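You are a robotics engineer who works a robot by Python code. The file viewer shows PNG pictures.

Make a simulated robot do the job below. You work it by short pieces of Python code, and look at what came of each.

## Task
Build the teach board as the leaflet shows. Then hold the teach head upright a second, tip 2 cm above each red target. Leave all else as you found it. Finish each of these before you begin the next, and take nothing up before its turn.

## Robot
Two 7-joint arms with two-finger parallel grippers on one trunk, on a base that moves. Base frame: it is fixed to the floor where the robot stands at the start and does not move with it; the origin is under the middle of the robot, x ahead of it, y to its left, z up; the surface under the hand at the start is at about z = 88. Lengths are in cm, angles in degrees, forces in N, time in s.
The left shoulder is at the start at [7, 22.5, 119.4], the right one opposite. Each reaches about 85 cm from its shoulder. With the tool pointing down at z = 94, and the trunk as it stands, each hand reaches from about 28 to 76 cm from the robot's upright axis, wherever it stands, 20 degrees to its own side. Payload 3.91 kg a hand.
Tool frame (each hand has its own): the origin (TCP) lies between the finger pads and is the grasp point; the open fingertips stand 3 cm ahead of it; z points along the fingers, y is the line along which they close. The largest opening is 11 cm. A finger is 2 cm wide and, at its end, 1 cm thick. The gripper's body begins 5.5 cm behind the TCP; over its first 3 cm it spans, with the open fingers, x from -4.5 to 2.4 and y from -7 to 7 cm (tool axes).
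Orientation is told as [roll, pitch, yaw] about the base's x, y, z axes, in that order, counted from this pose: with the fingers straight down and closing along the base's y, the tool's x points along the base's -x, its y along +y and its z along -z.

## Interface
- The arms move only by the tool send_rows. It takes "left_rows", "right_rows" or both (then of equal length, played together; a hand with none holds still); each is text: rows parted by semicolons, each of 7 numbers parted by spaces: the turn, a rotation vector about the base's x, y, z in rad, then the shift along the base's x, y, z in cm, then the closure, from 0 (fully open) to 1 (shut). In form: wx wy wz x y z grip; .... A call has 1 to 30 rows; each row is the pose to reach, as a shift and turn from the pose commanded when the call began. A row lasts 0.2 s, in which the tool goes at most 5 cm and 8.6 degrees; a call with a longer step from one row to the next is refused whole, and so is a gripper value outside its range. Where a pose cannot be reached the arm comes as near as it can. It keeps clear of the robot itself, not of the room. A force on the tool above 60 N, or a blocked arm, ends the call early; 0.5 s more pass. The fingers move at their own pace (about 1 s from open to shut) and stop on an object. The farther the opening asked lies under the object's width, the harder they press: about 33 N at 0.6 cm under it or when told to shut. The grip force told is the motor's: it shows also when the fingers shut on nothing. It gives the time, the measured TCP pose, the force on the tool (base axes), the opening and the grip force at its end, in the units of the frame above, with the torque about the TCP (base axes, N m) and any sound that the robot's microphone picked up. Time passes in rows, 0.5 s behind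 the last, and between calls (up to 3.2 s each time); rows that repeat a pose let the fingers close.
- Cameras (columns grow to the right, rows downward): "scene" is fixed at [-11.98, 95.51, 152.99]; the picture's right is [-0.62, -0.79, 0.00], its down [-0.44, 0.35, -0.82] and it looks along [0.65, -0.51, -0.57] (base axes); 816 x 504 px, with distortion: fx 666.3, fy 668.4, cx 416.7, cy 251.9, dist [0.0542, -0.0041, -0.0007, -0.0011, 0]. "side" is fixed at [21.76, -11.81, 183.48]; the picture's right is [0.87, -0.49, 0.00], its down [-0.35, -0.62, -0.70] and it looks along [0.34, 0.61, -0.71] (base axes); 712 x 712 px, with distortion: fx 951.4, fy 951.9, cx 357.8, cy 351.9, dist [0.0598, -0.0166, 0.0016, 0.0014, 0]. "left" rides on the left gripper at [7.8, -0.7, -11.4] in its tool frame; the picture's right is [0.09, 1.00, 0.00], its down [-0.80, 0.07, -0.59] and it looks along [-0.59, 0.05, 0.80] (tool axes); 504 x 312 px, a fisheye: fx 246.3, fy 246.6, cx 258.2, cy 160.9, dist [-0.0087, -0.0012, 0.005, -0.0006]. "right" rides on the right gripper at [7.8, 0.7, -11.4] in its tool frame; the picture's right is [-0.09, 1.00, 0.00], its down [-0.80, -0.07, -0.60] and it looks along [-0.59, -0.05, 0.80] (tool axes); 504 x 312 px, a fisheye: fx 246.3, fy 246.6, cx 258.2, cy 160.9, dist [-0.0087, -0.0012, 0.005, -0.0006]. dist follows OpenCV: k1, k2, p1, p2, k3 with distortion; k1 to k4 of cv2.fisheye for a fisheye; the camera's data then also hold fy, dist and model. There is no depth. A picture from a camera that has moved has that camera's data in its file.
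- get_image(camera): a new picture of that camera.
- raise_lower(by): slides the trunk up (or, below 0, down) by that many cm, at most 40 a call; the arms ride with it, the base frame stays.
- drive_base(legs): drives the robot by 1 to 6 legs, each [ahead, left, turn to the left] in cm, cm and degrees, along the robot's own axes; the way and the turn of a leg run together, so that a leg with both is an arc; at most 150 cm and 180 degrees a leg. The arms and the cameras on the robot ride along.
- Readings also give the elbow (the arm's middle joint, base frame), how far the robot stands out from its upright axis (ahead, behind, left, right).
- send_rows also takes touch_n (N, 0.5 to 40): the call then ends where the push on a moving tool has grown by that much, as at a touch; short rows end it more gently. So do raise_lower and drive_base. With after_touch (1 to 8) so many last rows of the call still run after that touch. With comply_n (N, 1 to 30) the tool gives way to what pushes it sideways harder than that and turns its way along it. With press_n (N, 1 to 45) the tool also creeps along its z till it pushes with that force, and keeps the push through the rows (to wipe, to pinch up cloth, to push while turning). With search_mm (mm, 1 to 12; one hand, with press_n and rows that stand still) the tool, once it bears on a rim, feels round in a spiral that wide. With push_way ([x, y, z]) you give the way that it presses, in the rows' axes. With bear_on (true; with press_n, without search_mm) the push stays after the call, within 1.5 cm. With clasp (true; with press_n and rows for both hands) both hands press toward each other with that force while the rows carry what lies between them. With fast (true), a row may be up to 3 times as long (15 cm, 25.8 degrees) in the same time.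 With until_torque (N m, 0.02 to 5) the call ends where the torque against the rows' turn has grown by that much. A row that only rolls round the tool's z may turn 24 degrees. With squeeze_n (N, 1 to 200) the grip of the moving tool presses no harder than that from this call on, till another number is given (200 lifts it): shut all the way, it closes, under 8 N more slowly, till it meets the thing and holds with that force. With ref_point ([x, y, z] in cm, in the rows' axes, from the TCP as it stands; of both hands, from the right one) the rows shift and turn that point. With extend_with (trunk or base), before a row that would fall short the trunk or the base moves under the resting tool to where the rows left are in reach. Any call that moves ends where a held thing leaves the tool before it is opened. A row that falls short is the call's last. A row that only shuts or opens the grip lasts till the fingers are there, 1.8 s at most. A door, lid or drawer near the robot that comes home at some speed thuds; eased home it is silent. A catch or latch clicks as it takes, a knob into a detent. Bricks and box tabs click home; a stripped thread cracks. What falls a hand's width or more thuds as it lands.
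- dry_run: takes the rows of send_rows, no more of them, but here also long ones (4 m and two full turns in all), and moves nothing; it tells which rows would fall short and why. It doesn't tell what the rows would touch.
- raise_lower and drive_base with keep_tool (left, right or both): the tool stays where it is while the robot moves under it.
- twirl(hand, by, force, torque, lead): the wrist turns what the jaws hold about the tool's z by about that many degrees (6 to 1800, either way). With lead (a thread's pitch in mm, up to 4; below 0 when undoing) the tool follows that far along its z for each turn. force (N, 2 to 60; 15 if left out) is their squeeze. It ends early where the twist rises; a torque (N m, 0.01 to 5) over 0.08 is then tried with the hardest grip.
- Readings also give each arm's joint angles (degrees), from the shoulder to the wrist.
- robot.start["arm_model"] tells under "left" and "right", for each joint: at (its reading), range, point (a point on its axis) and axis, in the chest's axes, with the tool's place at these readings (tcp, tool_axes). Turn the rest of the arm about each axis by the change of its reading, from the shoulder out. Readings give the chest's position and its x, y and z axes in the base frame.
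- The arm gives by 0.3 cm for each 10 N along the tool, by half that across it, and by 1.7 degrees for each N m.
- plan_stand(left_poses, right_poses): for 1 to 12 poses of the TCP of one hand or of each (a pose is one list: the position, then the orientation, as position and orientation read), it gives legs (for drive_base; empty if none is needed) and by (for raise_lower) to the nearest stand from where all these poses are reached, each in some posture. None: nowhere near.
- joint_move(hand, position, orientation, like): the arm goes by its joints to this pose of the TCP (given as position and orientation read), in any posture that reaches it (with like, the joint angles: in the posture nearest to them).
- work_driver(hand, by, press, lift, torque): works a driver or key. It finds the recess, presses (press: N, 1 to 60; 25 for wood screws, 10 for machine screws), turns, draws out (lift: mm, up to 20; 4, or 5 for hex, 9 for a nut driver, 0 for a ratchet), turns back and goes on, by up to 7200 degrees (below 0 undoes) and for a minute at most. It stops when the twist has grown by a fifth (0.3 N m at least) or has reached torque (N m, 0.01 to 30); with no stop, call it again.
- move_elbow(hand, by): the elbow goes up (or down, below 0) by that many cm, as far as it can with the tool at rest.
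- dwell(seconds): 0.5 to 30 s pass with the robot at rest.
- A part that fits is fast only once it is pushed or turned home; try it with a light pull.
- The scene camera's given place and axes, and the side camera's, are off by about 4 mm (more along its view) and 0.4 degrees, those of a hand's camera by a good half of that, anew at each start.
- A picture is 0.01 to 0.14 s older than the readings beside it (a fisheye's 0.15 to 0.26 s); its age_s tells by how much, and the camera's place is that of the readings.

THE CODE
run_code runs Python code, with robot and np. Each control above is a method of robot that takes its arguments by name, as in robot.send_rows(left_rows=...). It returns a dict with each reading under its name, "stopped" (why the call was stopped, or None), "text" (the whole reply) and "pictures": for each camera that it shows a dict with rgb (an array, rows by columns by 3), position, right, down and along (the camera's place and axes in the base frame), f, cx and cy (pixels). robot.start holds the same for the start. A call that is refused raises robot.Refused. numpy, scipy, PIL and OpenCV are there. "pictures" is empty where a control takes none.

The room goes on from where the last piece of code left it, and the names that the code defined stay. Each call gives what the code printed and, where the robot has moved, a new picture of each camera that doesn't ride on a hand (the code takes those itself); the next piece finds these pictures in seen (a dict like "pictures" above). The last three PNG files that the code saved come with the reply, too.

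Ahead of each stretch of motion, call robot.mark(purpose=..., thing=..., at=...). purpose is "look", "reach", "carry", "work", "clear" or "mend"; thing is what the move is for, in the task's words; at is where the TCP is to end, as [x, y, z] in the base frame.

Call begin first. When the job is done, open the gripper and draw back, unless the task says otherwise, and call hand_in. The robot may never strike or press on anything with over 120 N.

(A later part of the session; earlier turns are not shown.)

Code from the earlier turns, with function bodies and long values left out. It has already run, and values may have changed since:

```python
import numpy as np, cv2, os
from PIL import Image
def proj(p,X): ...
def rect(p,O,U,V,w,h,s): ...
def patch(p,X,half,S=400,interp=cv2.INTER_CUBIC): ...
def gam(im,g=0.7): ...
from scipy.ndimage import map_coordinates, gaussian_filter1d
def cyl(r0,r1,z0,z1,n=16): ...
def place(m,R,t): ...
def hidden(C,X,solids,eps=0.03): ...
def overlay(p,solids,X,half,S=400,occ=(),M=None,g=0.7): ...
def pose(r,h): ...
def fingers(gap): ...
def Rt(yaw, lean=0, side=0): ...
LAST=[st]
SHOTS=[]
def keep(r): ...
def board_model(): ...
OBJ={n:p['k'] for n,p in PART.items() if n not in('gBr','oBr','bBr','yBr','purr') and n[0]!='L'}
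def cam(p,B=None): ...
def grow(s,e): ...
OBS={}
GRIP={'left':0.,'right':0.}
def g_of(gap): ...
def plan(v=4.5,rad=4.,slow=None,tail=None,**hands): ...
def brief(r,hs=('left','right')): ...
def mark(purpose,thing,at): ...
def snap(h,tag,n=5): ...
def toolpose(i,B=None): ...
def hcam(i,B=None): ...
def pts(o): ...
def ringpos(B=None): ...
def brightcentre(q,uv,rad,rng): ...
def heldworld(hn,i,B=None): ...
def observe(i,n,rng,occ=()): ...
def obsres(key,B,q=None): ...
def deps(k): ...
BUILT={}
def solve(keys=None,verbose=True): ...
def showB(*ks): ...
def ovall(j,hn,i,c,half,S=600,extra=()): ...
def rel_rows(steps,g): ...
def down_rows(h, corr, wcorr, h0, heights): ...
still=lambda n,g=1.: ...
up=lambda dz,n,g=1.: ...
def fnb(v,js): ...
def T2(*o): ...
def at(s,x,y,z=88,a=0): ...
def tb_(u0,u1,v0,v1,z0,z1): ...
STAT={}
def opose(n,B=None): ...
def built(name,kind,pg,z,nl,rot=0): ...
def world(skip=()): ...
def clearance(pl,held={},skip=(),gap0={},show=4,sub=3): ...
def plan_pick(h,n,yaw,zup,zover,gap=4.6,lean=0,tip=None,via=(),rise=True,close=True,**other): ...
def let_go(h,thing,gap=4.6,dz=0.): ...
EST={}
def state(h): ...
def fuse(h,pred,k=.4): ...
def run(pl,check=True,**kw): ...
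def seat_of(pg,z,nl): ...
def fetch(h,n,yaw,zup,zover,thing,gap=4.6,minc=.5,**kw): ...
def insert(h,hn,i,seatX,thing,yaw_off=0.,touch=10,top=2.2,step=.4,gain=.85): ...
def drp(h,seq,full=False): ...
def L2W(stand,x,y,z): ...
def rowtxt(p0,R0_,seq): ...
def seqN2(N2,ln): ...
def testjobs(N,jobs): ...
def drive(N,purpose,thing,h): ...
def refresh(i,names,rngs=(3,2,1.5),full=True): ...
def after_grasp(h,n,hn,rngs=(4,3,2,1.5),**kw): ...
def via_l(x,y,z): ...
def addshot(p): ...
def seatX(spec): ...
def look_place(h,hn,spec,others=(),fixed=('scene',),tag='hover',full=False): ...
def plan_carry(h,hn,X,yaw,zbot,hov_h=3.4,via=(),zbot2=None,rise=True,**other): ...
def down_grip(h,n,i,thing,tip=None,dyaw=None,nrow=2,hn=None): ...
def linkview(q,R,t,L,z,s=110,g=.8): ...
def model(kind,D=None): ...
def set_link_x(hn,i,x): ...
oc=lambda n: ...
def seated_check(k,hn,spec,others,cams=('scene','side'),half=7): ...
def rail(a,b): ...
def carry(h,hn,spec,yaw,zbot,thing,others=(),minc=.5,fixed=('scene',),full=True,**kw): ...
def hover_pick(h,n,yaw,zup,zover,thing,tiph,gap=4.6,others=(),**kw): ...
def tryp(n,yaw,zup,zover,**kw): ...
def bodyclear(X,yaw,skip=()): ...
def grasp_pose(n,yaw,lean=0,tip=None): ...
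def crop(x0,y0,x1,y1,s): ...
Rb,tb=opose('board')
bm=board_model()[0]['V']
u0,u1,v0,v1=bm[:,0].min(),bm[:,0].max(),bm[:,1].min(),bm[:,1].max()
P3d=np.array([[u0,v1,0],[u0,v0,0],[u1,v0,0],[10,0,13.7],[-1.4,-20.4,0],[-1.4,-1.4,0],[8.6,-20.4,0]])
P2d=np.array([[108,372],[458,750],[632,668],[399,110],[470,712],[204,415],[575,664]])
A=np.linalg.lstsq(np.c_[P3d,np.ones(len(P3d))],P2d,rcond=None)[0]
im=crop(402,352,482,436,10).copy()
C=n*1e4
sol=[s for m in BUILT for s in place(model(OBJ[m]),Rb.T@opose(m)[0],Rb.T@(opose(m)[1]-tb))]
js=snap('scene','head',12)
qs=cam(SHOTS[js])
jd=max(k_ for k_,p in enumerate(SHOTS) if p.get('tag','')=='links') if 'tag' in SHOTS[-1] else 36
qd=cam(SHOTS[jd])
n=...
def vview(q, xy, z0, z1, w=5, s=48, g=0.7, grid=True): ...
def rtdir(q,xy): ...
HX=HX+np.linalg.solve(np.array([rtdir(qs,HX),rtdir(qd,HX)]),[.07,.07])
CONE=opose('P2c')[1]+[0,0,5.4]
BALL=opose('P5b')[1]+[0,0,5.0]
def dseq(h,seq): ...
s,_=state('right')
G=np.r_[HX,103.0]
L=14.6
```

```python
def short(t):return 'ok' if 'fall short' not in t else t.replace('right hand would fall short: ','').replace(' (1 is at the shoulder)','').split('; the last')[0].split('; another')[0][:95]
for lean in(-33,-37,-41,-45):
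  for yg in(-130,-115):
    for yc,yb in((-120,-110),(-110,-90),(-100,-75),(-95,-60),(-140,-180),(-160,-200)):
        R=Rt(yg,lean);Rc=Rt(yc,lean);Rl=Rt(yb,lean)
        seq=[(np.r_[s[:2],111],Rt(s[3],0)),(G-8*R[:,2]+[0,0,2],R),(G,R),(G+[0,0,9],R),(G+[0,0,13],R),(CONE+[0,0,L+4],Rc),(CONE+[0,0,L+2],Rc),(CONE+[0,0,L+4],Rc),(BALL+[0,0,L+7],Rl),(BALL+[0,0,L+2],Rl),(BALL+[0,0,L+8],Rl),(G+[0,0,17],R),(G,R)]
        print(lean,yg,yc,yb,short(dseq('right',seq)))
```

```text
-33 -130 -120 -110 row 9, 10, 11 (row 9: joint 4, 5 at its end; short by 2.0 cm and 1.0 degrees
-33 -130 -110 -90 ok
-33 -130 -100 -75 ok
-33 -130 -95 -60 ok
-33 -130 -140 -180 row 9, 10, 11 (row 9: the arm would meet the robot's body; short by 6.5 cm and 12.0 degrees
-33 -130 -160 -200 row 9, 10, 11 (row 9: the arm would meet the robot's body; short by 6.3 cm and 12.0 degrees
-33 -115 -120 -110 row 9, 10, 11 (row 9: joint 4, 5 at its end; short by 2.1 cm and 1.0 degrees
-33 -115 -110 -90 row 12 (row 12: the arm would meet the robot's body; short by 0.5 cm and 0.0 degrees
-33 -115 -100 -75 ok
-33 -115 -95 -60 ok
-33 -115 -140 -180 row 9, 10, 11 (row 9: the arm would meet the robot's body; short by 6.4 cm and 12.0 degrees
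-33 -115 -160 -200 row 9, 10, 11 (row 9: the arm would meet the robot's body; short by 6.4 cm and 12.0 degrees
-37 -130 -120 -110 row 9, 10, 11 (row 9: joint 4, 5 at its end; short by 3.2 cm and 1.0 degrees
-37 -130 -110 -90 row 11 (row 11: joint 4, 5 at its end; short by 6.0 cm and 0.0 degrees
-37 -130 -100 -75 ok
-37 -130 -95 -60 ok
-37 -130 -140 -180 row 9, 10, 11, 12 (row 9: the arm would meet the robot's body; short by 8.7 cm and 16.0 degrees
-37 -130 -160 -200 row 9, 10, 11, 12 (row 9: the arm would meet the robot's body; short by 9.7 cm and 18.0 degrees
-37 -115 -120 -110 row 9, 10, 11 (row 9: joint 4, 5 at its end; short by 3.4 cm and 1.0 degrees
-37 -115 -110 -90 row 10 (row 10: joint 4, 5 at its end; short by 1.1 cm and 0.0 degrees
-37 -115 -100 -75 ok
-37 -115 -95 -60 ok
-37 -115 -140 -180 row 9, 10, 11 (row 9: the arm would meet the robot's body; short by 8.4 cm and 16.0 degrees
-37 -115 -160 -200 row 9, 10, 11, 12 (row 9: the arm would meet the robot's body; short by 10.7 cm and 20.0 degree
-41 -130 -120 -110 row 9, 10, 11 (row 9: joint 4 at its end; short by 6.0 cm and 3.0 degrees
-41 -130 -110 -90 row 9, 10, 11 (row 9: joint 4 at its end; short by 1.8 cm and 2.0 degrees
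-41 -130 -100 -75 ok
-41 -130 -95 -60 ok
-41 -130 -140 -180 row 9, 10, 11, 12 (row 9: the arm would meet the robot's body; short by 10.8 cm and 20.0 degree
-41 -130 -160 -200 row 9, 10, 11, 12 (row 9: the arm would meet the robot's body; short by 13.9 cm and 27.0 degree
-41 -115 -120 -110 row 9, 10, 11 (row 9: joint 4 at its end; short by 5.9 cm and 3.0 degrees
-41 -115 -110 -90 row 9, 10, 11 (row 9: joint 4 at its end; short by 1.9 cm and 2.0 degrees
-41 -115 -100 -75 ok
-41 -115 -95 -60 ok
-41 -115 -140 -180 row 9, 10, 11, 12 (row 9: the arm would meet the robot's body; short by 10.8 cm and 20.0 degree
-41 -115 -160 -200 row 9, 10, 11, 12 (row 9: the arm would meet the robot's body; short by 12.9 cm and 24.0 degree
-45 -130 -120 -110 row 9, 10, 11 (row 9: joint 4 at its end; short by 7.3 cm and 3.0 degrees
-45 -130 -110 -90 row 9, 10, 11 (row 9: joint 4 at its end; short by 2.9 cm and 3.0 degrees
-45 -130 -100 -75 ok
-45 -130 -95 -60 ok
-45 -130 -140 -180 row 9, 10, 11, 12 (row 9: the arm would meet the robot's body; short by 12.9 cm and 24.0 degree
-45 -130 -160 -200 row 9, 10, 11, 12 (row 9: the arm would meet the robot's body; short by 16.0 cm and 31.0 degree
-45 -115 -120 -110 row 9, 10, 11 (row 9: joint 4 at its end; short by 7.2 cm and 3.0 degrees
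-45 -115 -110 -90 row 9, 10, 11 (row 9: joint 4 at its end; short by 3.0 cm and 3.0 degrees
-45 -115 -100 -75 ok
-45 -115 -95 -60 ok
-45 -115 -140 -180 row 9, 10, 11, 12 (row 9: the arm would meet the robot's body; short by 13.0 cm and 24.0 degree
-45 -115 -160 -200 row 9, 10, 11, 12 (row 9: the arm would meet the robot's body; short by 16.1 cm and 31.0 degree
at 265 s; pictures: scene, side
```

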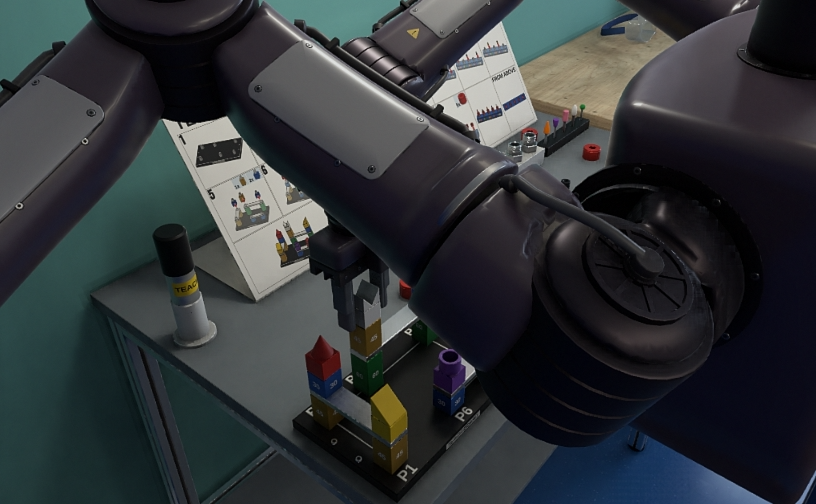

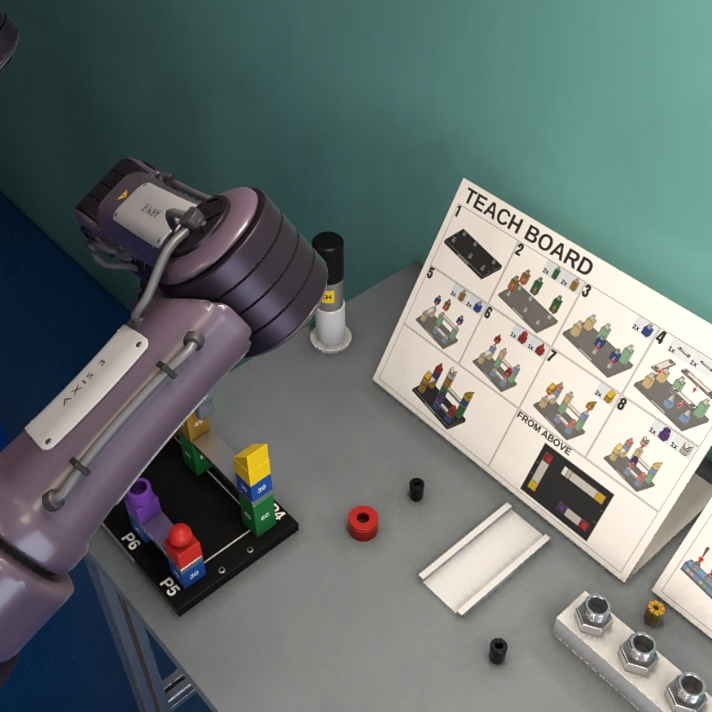

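```python
STAT['head']=place([cyl(2.07,2.07,94.7,105.65)],np.eye(3),np.r_[HX,0])[0];STAT['tube']=place([cyl(2.15,2.15,88,94.7)],np.eye(3),np.r_[HX,0])[0]
LN=-45.;YG=-130.;G=np.r_[HX,102.9];R=Rt(YG,LN);s,_=state('right');g=g_of(6.6)
w=[(np.r_[s[:2],110.6],s[3],s[4],GRIP['right']),(G-9.5*R[:,2],YG,LN,g),(G,YG,LN,g)]
slow=lambda D:np.where((np.linalg.norm(D[:,:3]-G,axis=1)<7),2.0,np.where(np.linalg.norm(D[:,:3]-s[:3],axis=1)<5,2.6,9))
pl=plan(rad=2.5,slow=slow,right=w);c=clearance(pl,show=7);print(pl['n'])
assert min(v[0] for v in c.values())>.55
mark('reach','teach head',G);run(pl)
i=snap('right','head around');js=snap('scene','head around',8);SHOTS[js]['link']=i
sol=[STAT['head']];t0,Rm=toolpose(i);print(t0-G)
def ringov(im,T,q,xy,r,z,col=(255,0,255)):
    a=np.linspace(0,2*np.pi,60);uv=proj(q,np.c_[xy[0]+r*np.cos(a),xy[1]+r*np.sin(a),np.full(60,z)])@T[:,:2].T+T[:,2]
    cv2.polylines(im,[np.round(uv*16).astype(np.int32)],True,col,1,cv2.LINE_AA,4)
im,T=patch(cam(SHOTS[i]),G,7,900);im=gam(im,.6).copy();ringov(im,T,cam(SHOTS[i]),HX,2.05,105.35);ringov(im,T,cam(SHOTS[i]),HX,1.75,105.65);ringov(im,T,cam(SHOTS[i]),HX,3.0,88.2)
im2=overlay(cam(SHOTS[js]),place(fingers(SHOTS[i]['gap']),Rm,t0),G,9,900,g=.55)
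Image.fromarray(np.hstack([im,im2])).save('a.png')
```

```text
clearance [('P3c', (0.77, 3.7)), ('P3b', (0.84, 0.0)), ('head', (1.22, 15.7)), ('P2c', (2.33, 1.0)), ('P2b', (3.09, 0.0)), ('P3a', (4.04, 0.0)), ('P1b', (4.83, 0.0))]
16
  off [ 0.07 -0.03 -0.07]
t 268.6 stopped: None {"right joints allow a turn about the tool's z of": [280.0, -140.0]}
  right [65.79, 75.11, 102.83] [0.1, 44.7, -130.3] F [-0.2, 0.8, 0.5] T [0.0, 0.02, 0.02] gap 6.58 0.1 q [98, -6, -126, 55, -24, 2, -53]
[ 0.08376939 -0.00641831 -0.0830879 ]
at 269 s; pictures: scene, side, a.png
```

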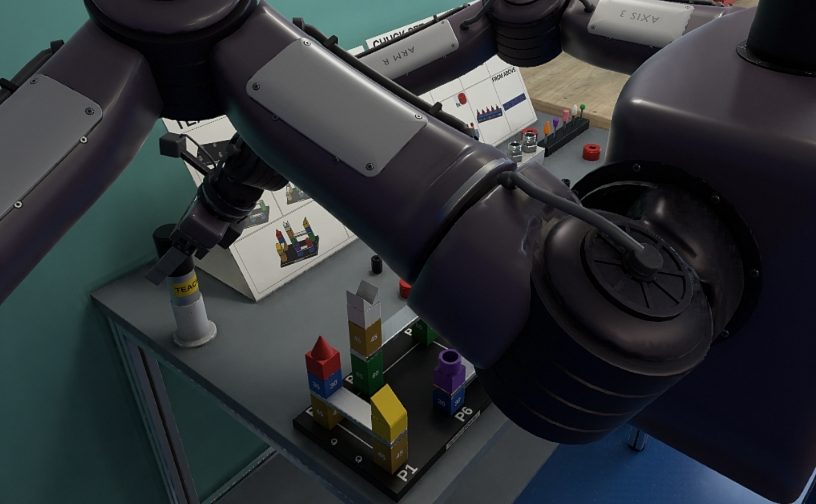

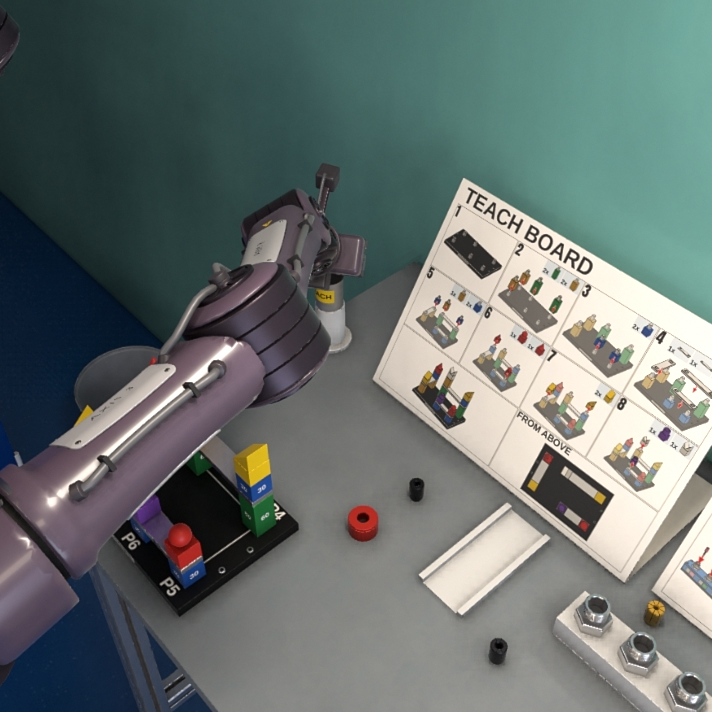

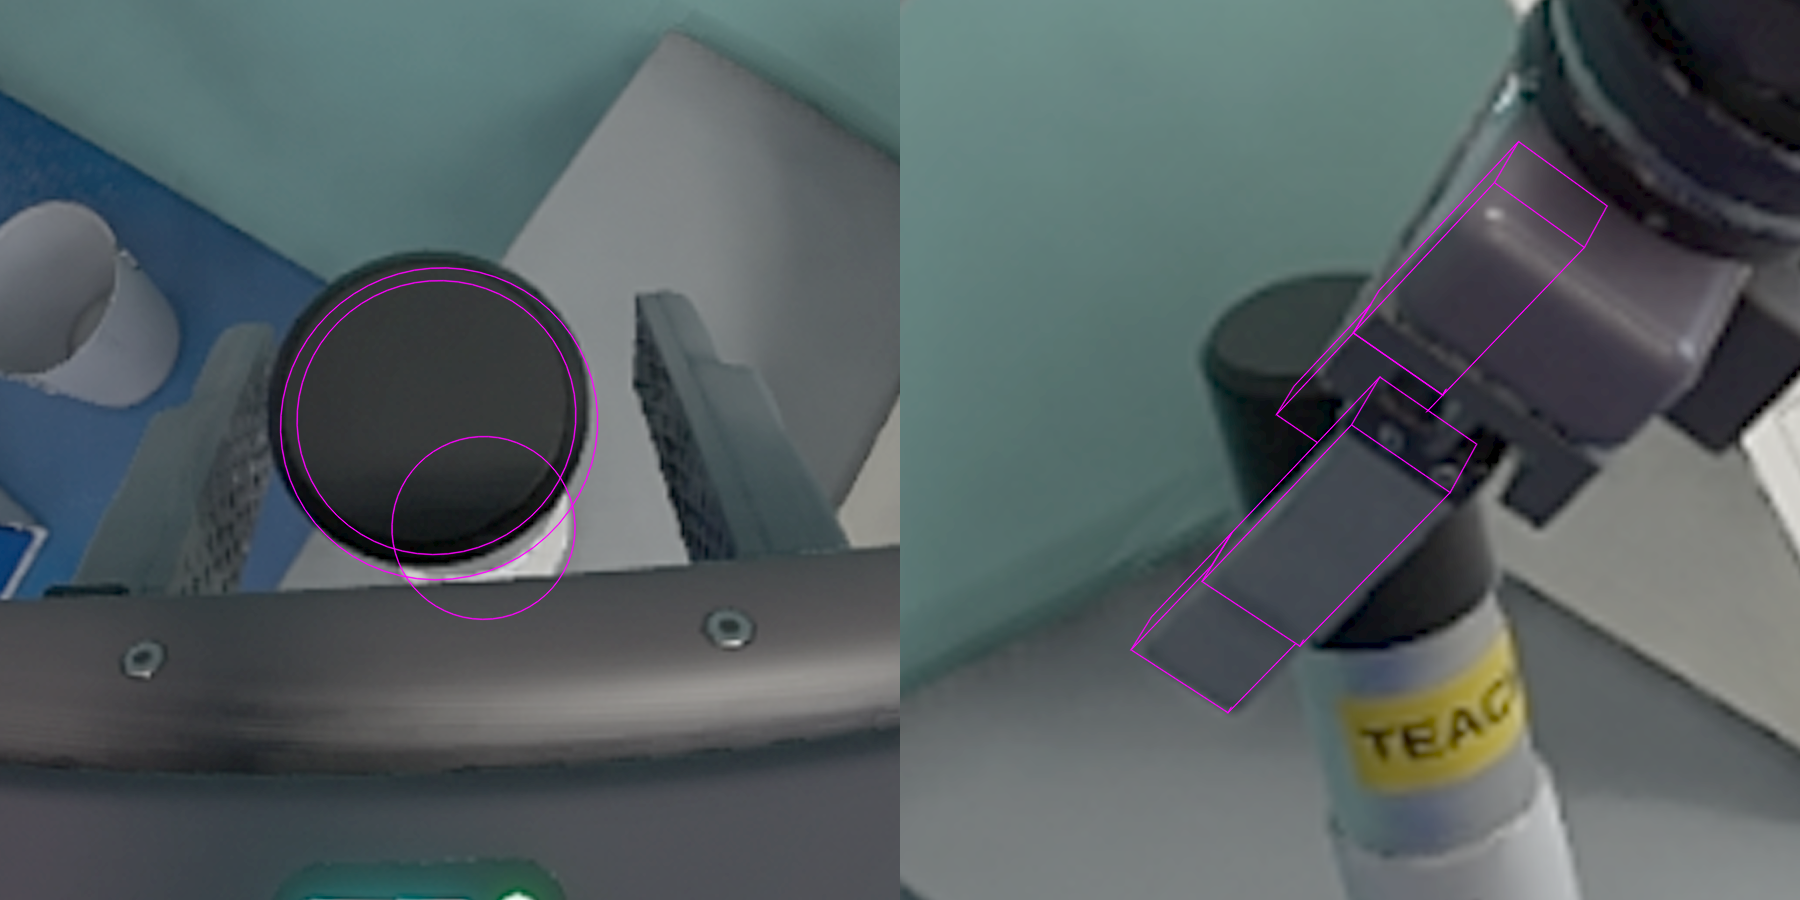

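```python
from scipy.optimize import least_squares
def handle_fit(i,c0=None,show=None):
    # centre of the handle's top rim (outline at 0.3 under the top) in the tool frame, head along UPT
    q=hcam(i);Y=SHOTS[i]['_f'][0];up=UPT;e1=np.array([0,1.,0]);e1=e1-up*(up@e1);e1/=np.linalg.norm(e1);e2=np.cross(up,e1)
    c=np.array(c0,float);r=2.05
    for it in range(3):
        a=np.linspace(0,2*np.pi,72,endpoint=False);dr=np.cos(a)[:,None]*e1+np.sin(a)[:,None]*e2;rr=np.arange(-.4,.41,.01)
        uv=proj(q,c+dr[:,None,:]*(r+rr)[None,:,None]);pr=map_coordinates(Y,[uv[...,1],uv[...,0]],order=1);gr=gaussian_filter1d(pr,3,axis=1,order=1);k_=gr.argmax(1);wt=gr.max(1)
        ok=(wt>.5)&(k_>3)&(k_<len(rr)-4);o=r+rr[k_]
        f=lambda x:(np.cos(a)*x[0]+np.sin(a)*x[1]+x[2]-o)[ok]
        x=least_squares(f,[0,0,r],loss='cauchy',f_scale=.02).x;c=c+x[0]*e1+x[1]*e2;r=x[2]
    print('handle centre in tool',np.round(c,3),'r',round(r,3),'n',ok.sum(),'rms',np.round(np.median(np.abs(f(x))),3));return c,r
UPT=Rm.T@[0,0,1.];c0=Rm.T@(np.r_[HX,105.35]-t0);print('predicted',np.round(c0,3));c,r=handle_fit(i,c0)
foot=c-UPT*(c@UPT);print('axis passes TCP at',np.round(foot,3),'world',np.round(Rm@foot,3))
dv=Rm@(np.array([0,1.,0])*foot[1]);print(dv)
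mark('reach','teach head',t0+dv)
r_=keep(robot.send_rows(right_rows=rel_rows([(np.zeros(3),dv)],g_of(5.4))+'; '+rel_rows([(np.zeros(3),dv)],1.)));GRIP['right']=1.;brief(r_,['right'])
ig=snap('right','head held');jg=snap('scene','head held',8)
tg,Rg=toolpose(ig);UPT=Rg.T@[0,0,1.];cg,rg=handle_fit(ig,c-np.array([0,foot[1],0]));print(tg,Rg@cg+tg,r_['right_mean force'] if 'right_mean force' in r_ else '')
Image.fromarray(np.hstack([vview(qs,HX,85,109),vview(cam(SHOTS[jg]),HX,85,109)])).save('a.png')
```

```text
predicted [ 1.744 -0.063 -1.838]
handle centre in tool [ 1.892 -0.198 -1.693] r 2.109 n 72 rms 0.008
axis passes TCP at [ 0.113 -0.203  0.111] world [-0.053  0.252 -0.   ]
[-0.15473546  0.1311482  -0.00036757]
t 269.5 stopped: None {"right joints allow a turn about the tool's z of": [280.0, -140.0]}
  right [65.62, 75.34, 102.8] [0.1, 44.9, -130.1] F [0.0, 0.0, -0.4] T [0.01, -0.06, -0.01] gap 4.11 33.2 q [98, -6, -126, 55, -24, 1, -53]
handle centre in tool [ 1.861  0.006 -1.723] r 2.126 n 72 rms 0.01
[ 65.70833445  75.30486874 102.8739143 ] [ 65.77415142  75.38082527 105.40821097]
at 270 s; pictures: scene, side, a.png
```

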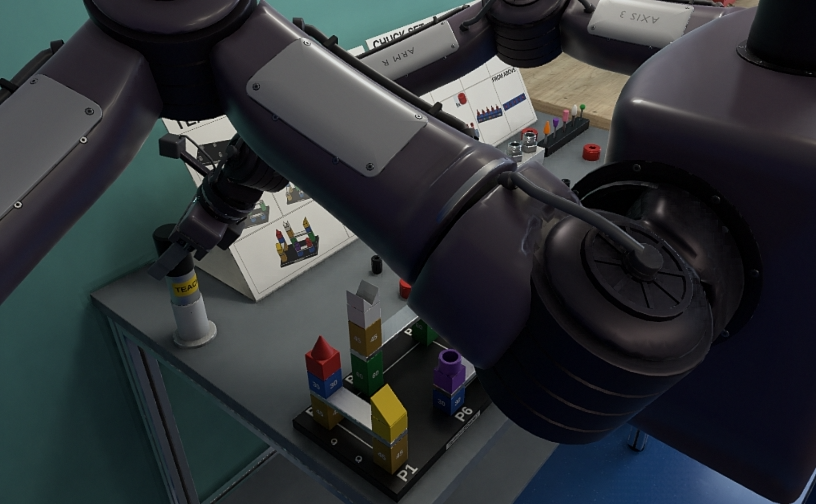

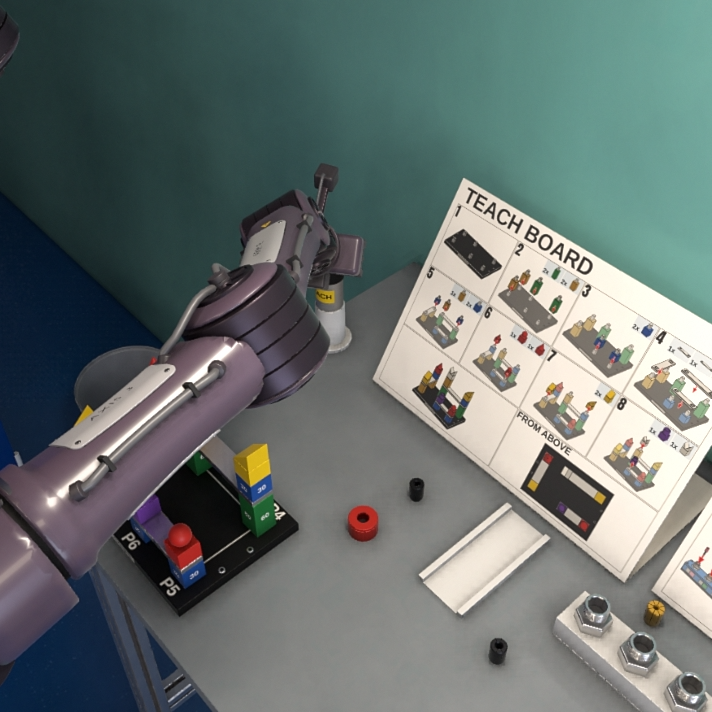

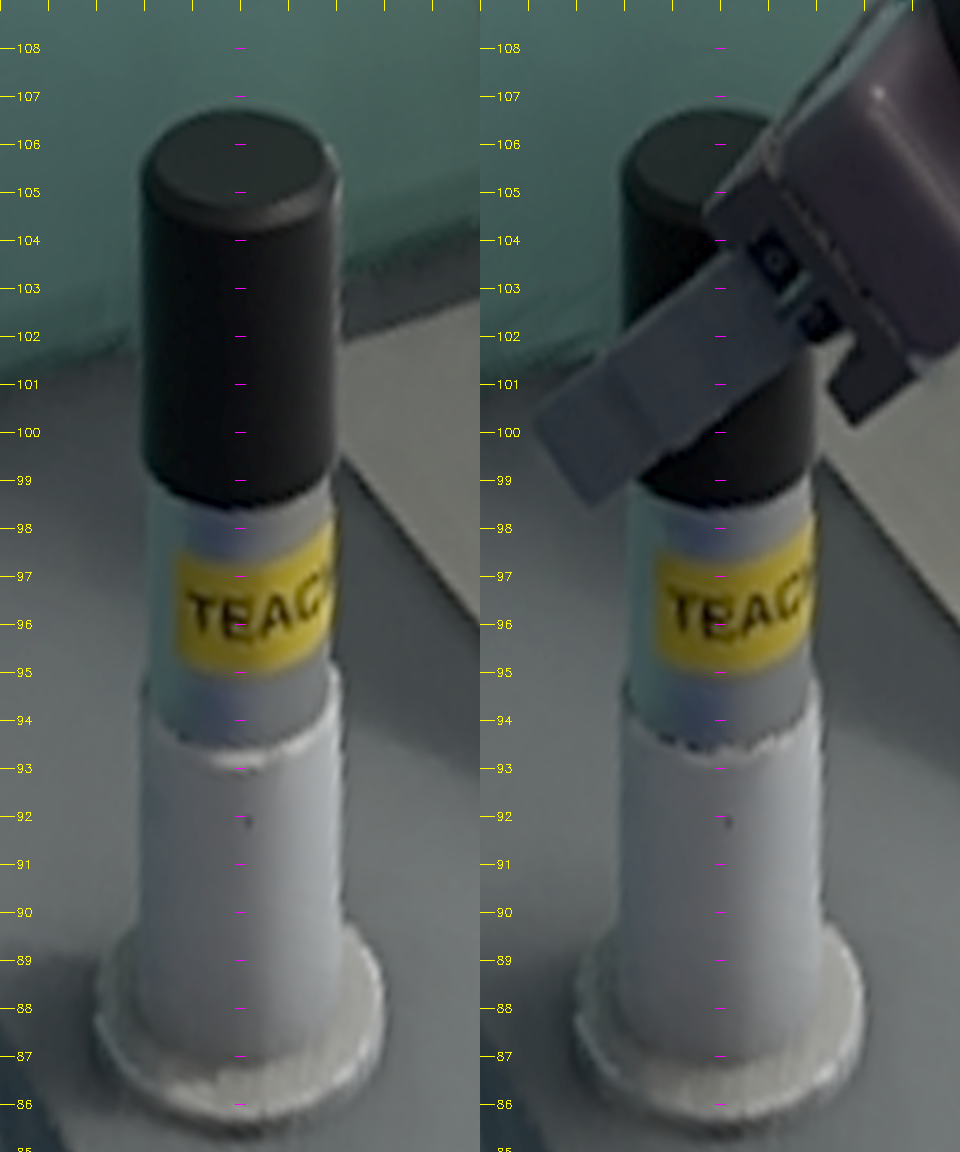

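```python
GRASP=dict(p=np.array(LAST[0]['right_position']),t=tg.copy(),R=Rg.copy(),o=list(LAST[0]['right_orientation']))
EST['right']=tg.copy()
mark('carry','teach head out of its holder',tg+[0,0,10])
r_=keep(robot.send_rows(right_rows=rel_rows([(np.zeros(3),np.array([0,0,z])) for z in(.4,1.2,2.0)],1.)));brief(r_,['right'])
j1=snap('scene','head lifted 2',6)
a0=vview(cam(SHOTS[jg]),HX,85,109,grid=False).astype(float);a1=vview(cam(SHOTS[j1]),HX,85,109,grid=False).astype(float)
diff=np.abs(a0-a1)[int(48*19):].mean();print('holder foot change',diff)
ims=[vview(cam(SHOTS[j1]),HX,85,109)]
if diff<4:
    r_=keep(robot.send_rows(right_rows=rel_rows([(np.zeros(3),np.array([0,0,z])) for z in(1.0,2.6,4.4,6.2,7.5,8.0)],1.)));brief(r_,['right'])
    il=snap('right','head lifted');jl=snap('scene','head lifted',12);jl2=snap('side','head lifted',12)
    ims+=[vview(cam(SHOTS[jl]),HX,85,109),vview(cam(SHOTS[jl2]),HX,85,109)]
Image.fromarray(np.hstack(ims)).save('a.png')
```

```text
t 270.4 stopped: None {"right joints allow a turn about the tool's z of": [290.0, -140.0]}
  right [65.58, 75.33, 104.84] [0.1, 44.9, -130.2] F [0.6, -0.2, -3.2] T [0.03, 0.05, 0.01] gap 4.11 33.1 q [100, -6, -124, 57, -25, 2, -52]
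holder foot change 1.6464872685185186
t 272.8 stopped: None {"right joints allow a turn about the tool's z of": [320.0, -140.0]}
  right [65.56, 75.36, 112.63] [0.2, 44.9, -130.1] F [0.1, -0.3, -3.0] T [0.04, 0.03, -0.02] gap 4.11 32.9 q [108, -4, -120, 60, -32, 6, -51]
at 273 s; pictures: scene, side, a.png
```

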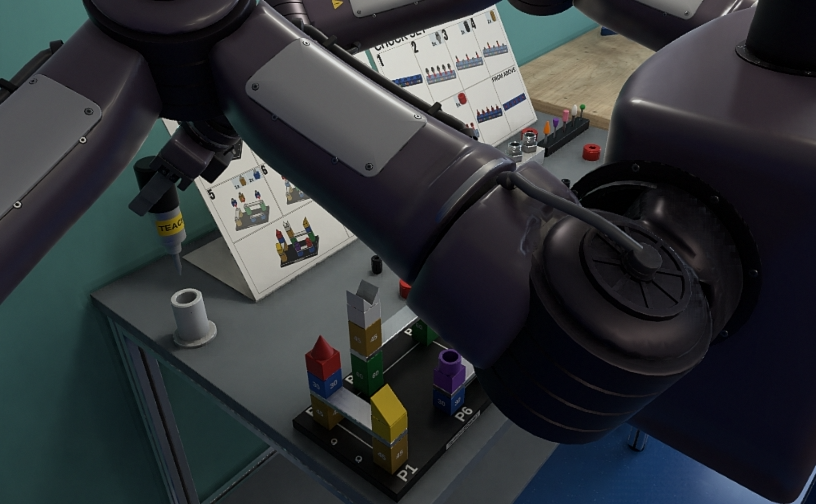

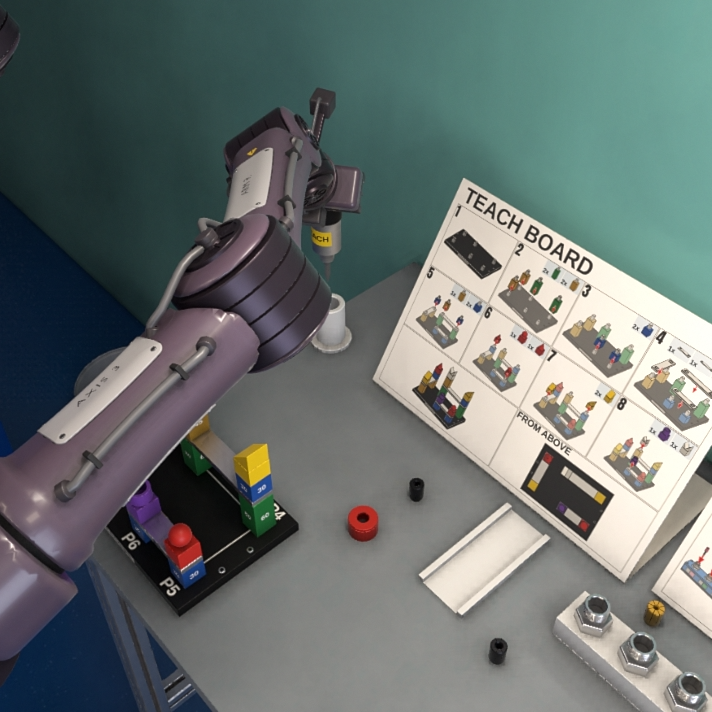

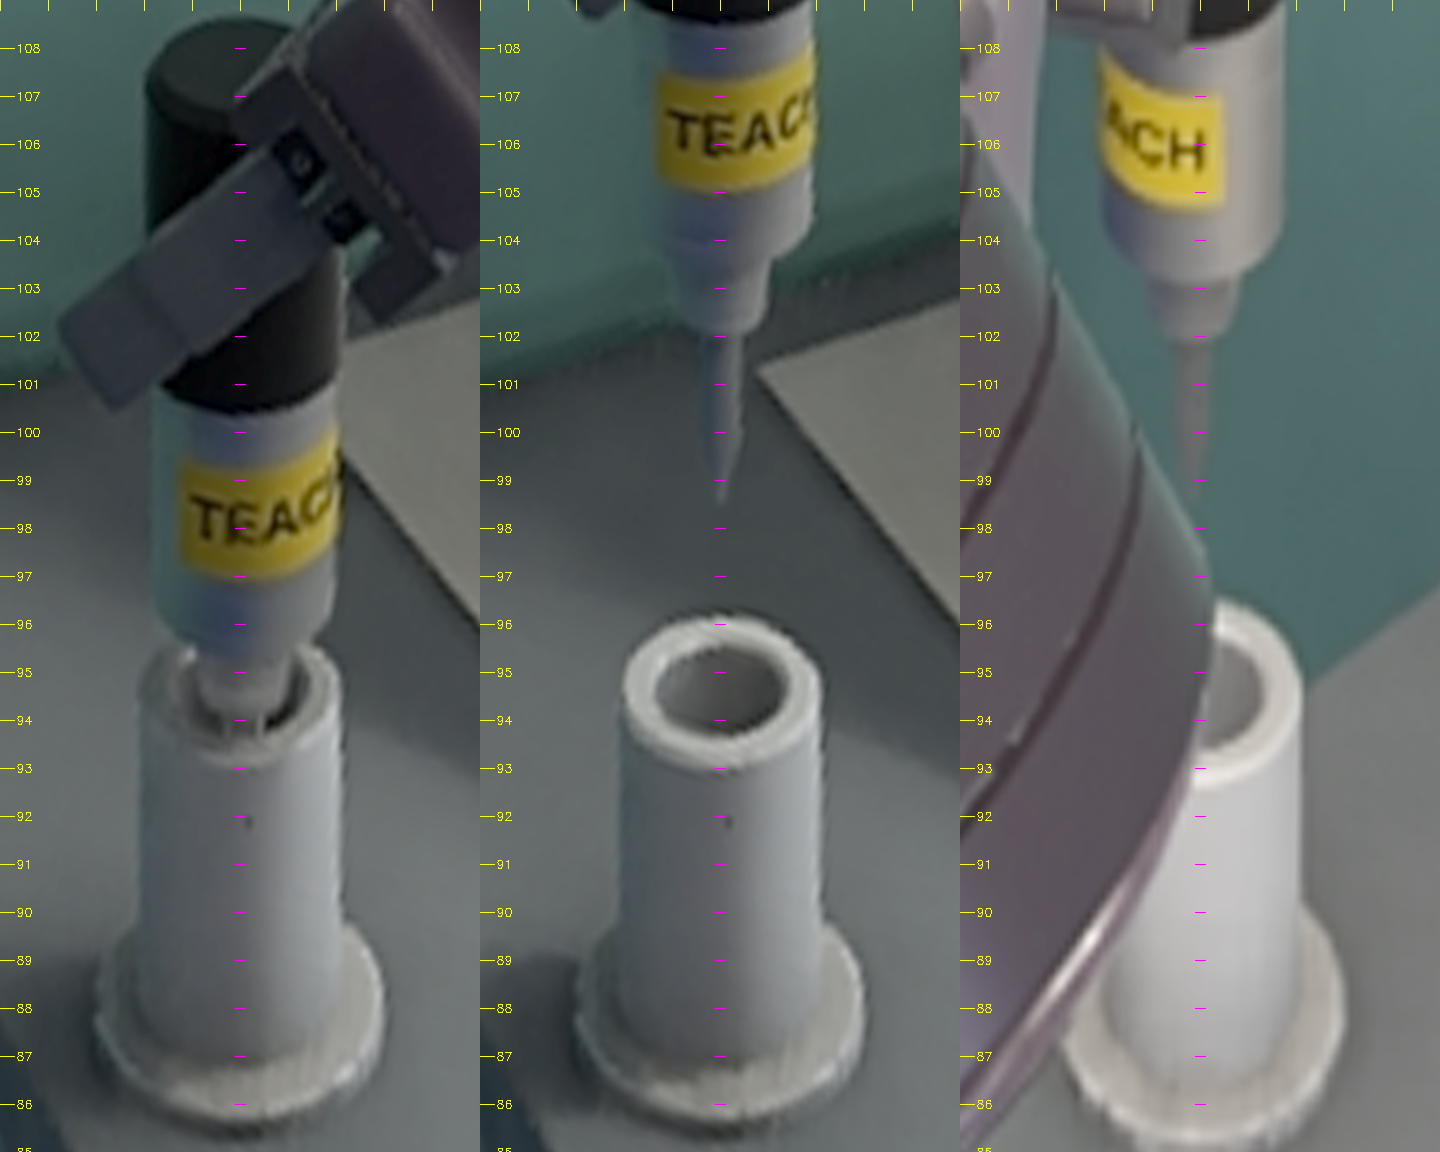

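```python
def stretch(im,lo=1,hi=99):
    a,b=np.percentile(im,lo),np.percentile(im,hi);return np.clip((im.astype(float)-a)/(b-a)*255,0,255).astype(np.uint8)
def vzoom(q,xy,z0,z1,w=2,s=150):
    d=np.r_[xy,0]-np.r_[q['position'][:2],0];d/=np.linalg.norm(d);rt=np.cross(d,[0,0,1.])
    im=stretch(rect(q,np.r_[xy,z1]-rt*w,rt,np.array([0,0,-1.]),2*w,z1-z0,s)).copy()
    for z in np.arange(np.ceil(z0),z1,.5):
        r=int(round((z1-z)*s));cv2.line(im,(0,r),(14,r),(255,255,0),1);cv2.line(im,(im.shape[1]-14,r),(im.shape[1],r),(255,255,0),1);cv2.putText(im,'%g'%z,(16,r+4),0,.5,(255,255,0),1)
    for x in np.arange(-w,w+.1,.5):cv2.line(im,(int((x+w)*s),0),(int((x+w)*s),10+10*(x==0)),(255,255,0),1);cv2.line(im,(int((x+w)*s),im.shape[0]),(int((x+w)*s),im.shape[0]-10-10*(x==0)),(255,255,0),1)
    return im
Image.fromarray(np.hstack([vzoom(cam(SHOTS[jl]),HX,97,103.5),vzoom(cam(SHOTS[jl2]),HX,97,103.5)])).save('a.png')
tl_,Rl_=toolpose(il);print(tl_,LAST[0]['right_position']);UPT=Rg.T@[0,0,1.];cl,_=handle_fit(il,cg);print(Rl_@cl+tl_)
```

```text
[ 65.61319397  75.31471769 112.68258001] [65.56, 75.36, 112.63]
handle centre in tool [ 1.86  -0.004 -1.724] r 2.123 n 72 rms 0.009
[ 65.6722994   75.39848053 115.21677115]
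at 273 s; pictures: a.png
```

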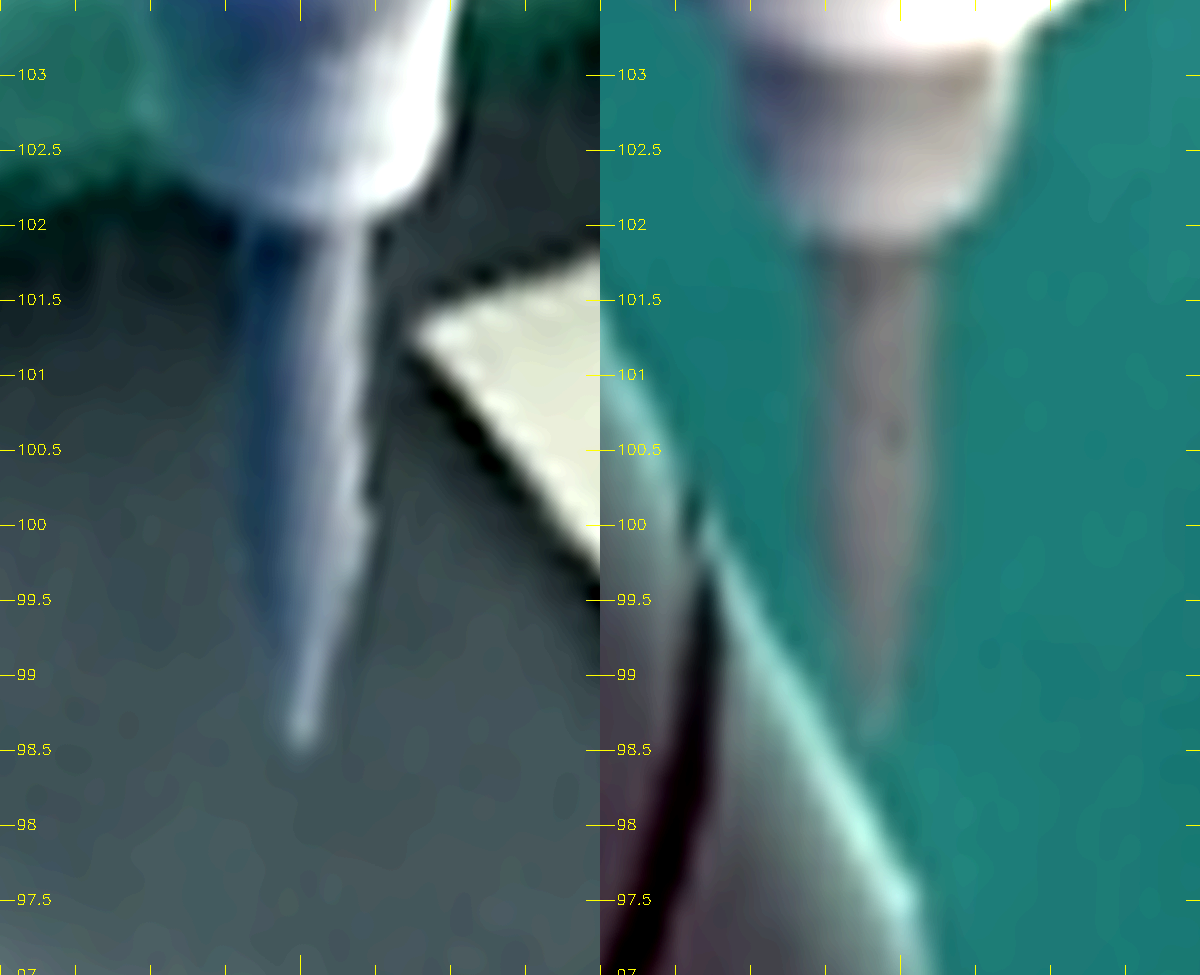

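```python
def vpt(q,xy,x,z):return np.r_[xy+rtdir(q,xy)*x,z]
def tri2(qs_,Xs):
    A=np.zeros((3,3));b=np.zeros(3)
    for q,X in zip(qs_,Xs):
        d=X-q['position'];d/=np.linalg.norm(d);M=np.eye(3)-np.outer(d,d);A+=M;b+=M@q['position']
    P=np.linalg.solve(A,b);return P,[round(float(np.linalg.norm(np.cross(P-q['position'],(X-q['position'])/np.linalg.norm(X-q['position'])))),3) for q,X in zip(qs_,Xs)]
q1,q2=cam(SHOTS[jl]),cam(SHOTS[jl2])
Ptip,e=tri2([q1,q2],[vpt(q1,HX,0,98.5),vpt(q2,HX,-.17,98.53)]);print('tip',Ptip,e)
top=Rl_@cl+tl_;print('top-rim minus tip',top-Ptip,'tip from TCP',Ptip-tl_)
TIPa=Rl_.T@(Ptip-tl_);Lh=(top-Ptip)[2];TIPb=cl-UPT*Lh;print(TIPa,TIPb)
# targets: a side picture with both free (after the ball was set) and the scene picture now
Image.fromarray(np.hstack([vzoom(q1,CONE[:2],98.5,105,s=120),vzoom(q2,BALL[:2],93.5,100,s=120)])).save('a.png')
print(CONE,BALL)
```

```text
tip [65.55445926 75.17013388 98.59473333] [0.02, 0.02]
top-rim minus tip [ 0.11784014  0.22834666 16.62203782] tip from TCP [ -0.05873471  -0.14458382 -14.08784669]
[-10.04380975   0.02175448   9.87993881] [-9.87856939 -0.03598976 10.04425195]
[ 38.88488089  69.07670082 103.00383679] [33.15775473 48.39901252 98.10464375]
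at 273 s; pictures: a.png
```

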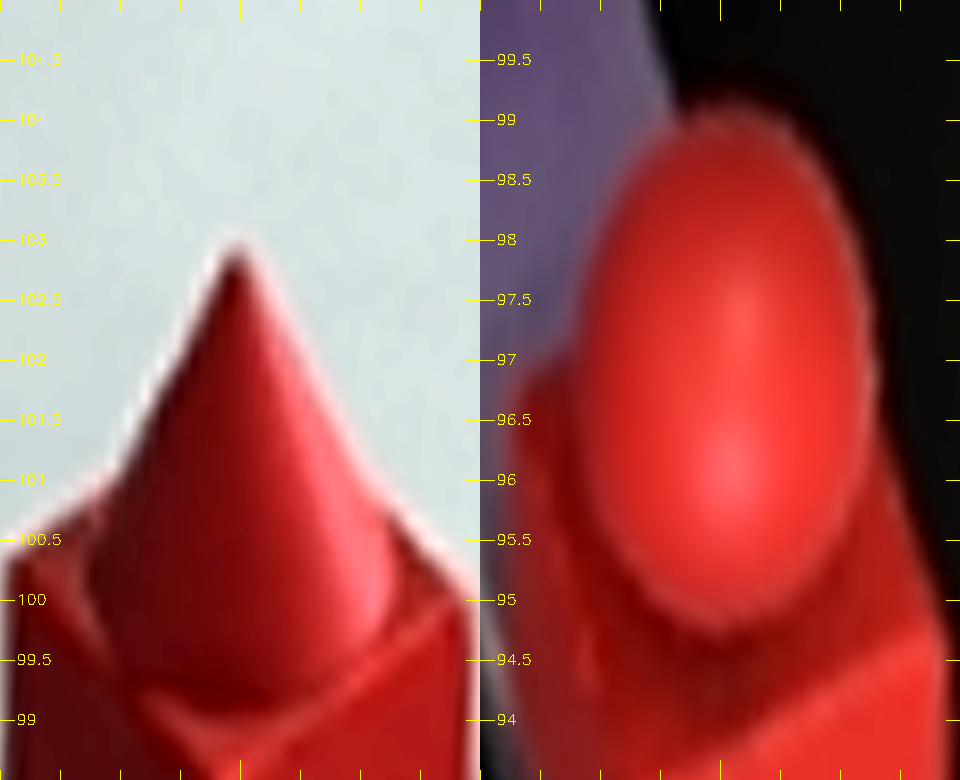

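```python
TIPV=cl-UPT*(Lh+.03);print(TIPV,'head axis in tool',UPT)
LNH=-np.degrees(np.arctan2(UPT[0],-UPT[2]));print('lean for upright',LNH,Rt(-100,LNH)@UPT)
BALL=BALL+[.03,0,.04]
del STAT['head']
prof=[(0,.05),(1.4,.42),(3.5,.45),(3.9,1.0),(6,1.1),(6.1,1.9),(11,1.9),(11.1,2.1),(17,2.1)]
e1=np.array([0,1.,0]);e2=np.cross(UPT,e1);e2/=np.linalg.norm(e2);aa=np.linspace(0,2*np.pi,12,endpoint=False)
HP=np.vstack([TIPV+UPT*z+np.interp(z,*zip(*prof))*(np.cos(aa)[:,None]*e1+np.sin(aa)[:,None]*e2) for z in np.arange(0,17,.5)])
def headclear(pl,show=4,skip=()):
    S=np.vstack([state('right')[0],pl['S']['right']]);t=np.arange(0,len(S)-.99,.2);S=np.stack([np.interp(t,np.arange(len(S)),S[:,j]) for j in range(6)],1);Wd=world(skip);res={}
    for k_,s in enumerate(S):
        P=HP@Rt(s[3],s[4]).T+s[:3]
        for n,eqs in Wd.items():
            d=min((P@e[:,:3].T+e[:,3]).max(1).min() for e in eqs)
            if d<res.get(n,(9,))[0]:res[n]=(round(float(d),2),round(k_*.2,1))
    print('head clearance',sorted(res.items(),key=lambda z:z[1][0])[:show]);return res
def tcp_tip(X,yaw):return np.asarray(X)-Rt(yaw,LNH)@TIPV
YC=-100.;H=tcp_tip(CONE+[0,0,2],YC);s,_=state('right')
w=[(np.r_[s[:2]+.35*(H[:2]-s[:2]),H[2]+2.5],None,None,1.,6),(H+[0,0,3.0],YC,LNH,1.),(H,YC,LNH,1.)]
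pl=plan(v=4.0,rad=2.5,slow=lambda D:np.where(np.linalg.norm(D[:,:3]-H,axis=1)<4,1.6,9),right=w);c=clearance(pl);c2=headclear(pl);print(pl['n'],H)
assert min(v[0] for v in list(c.values())+list(c2.values()))>1.5
mark('work','teach head tip 2 cm above the red cone',H);run(pl)
def tip_now(others,cams=('scene','side')):
    i=snap('right','teach')
    for rg in(4,3,2,1.5):
        for n in('board','rings')+tuple(others):
            t0,Rm=toolpose(i);hs=place([dict(V=HP,E=[],w=0)],Rm,t0)
            observe(i,n,rg,[grow(s,.05) for s in oc(n)]+[dict(V=hs[0]['V'],E=[],w=0)])
        solve(['shot%d'%i],False)
    t0,Rm=toolpose(i);showB('shot%d'%i);print({n:len(OBS[(i,n)][0]) for n in('board','rings')+tuple(others) if (i,n) in OBS})
    c,_=handle_fit(i,cl);up=Rm@UPT;print('tip',np.round(t0+Rm@TIPV,2),'tilt deg',np.round(np.degrees(up[:2]),2))
    return i,t0+Rm@TIPV,[snap(c_,'teach',10) for c_ in cams]
i,Pt,(ja,jb)=tip_now(('P1a','P1b','P2a','P2b','P2c','P3a','P3b','P3c','P4a','P4b','P4c','P5b','P6b','LMb','LLb'))
print('tip minus cone apex',np.round(Pt-CONE,2))
Image.fromarray(np.hstack([vzoom(cam(SHOTS[ja]),CONE[:2],101,109,s=110),vzoom(cam(SHOTS[jb]),CONE[:2],101,109,s=110)])).save('a.png')
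ex=[s for m in BUILT for s in place(model(OBJ[m]),*opose(m))]
Image.fromarray(overlay(cam(SHOTS[i]),ex+place(board_model(),*opose('board')),CONE,22,1000,M=[(0,0,0,0,uv) for k_ in OBS if k_[0]==i for uv in OBS[k_][1]],g=.7)).save('b.png')
```

```text
[-9.8997559  -0.03604726 10.06549173] head axis in tool [ 0.70621718  0.00191677 -0.70799267]
lean for upright -44.92806689281527 [ 1.88764564e-03 -3.32842857e-04  9.99998163e-01]
clearance [('P3c', (4.57, 12.0)), ('P1b', (7.43, 12.0)), ('leaflet', (8.84, 0.0))]
head clearance [('P2c', (2.1, 12.0)), ('P3c', (3.7, 10.8)), ('tube', (3.81, 0.0)), ('P3b', (5.4, 11.0))]
12 [ 38.90310796  68.97248376 119.12153479]
  off [0.04 0.02 0.19]
t 275.6 stopped: None {"right joints allow a turn about the tool's z of": [240.0, -140.0]}
  right [38.94, 68.99, 119.31] [-0.7, 45.0, -100.3] F [-0.8, -0.5, -1.9] T [-0.02, -0.01, -0.03] gap 4.11 33.0 q [127, 21, -110, 118, -29, 3, -52]
shot104 [ 0.01 -0.07 -0.01 -0.06 -0.02  0.02] [0.08 0.05 0.08 0.09 0.1  0.1 ]
{'P2a': 1, 'P2b': 2, 'P2c': 1, 'LMb': 2}
handle centre in tool [ 1.86  -0.006 -1.724] r 2.124 n 72 rms 0.011
tip [ 38.79  69.   105.18] tilt deg [ 0.62 -0.12]
tip minus cone apex [-0.09 -0.08  2.17]
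at 276 s; pictures: scene, side, a.png, b.png
```

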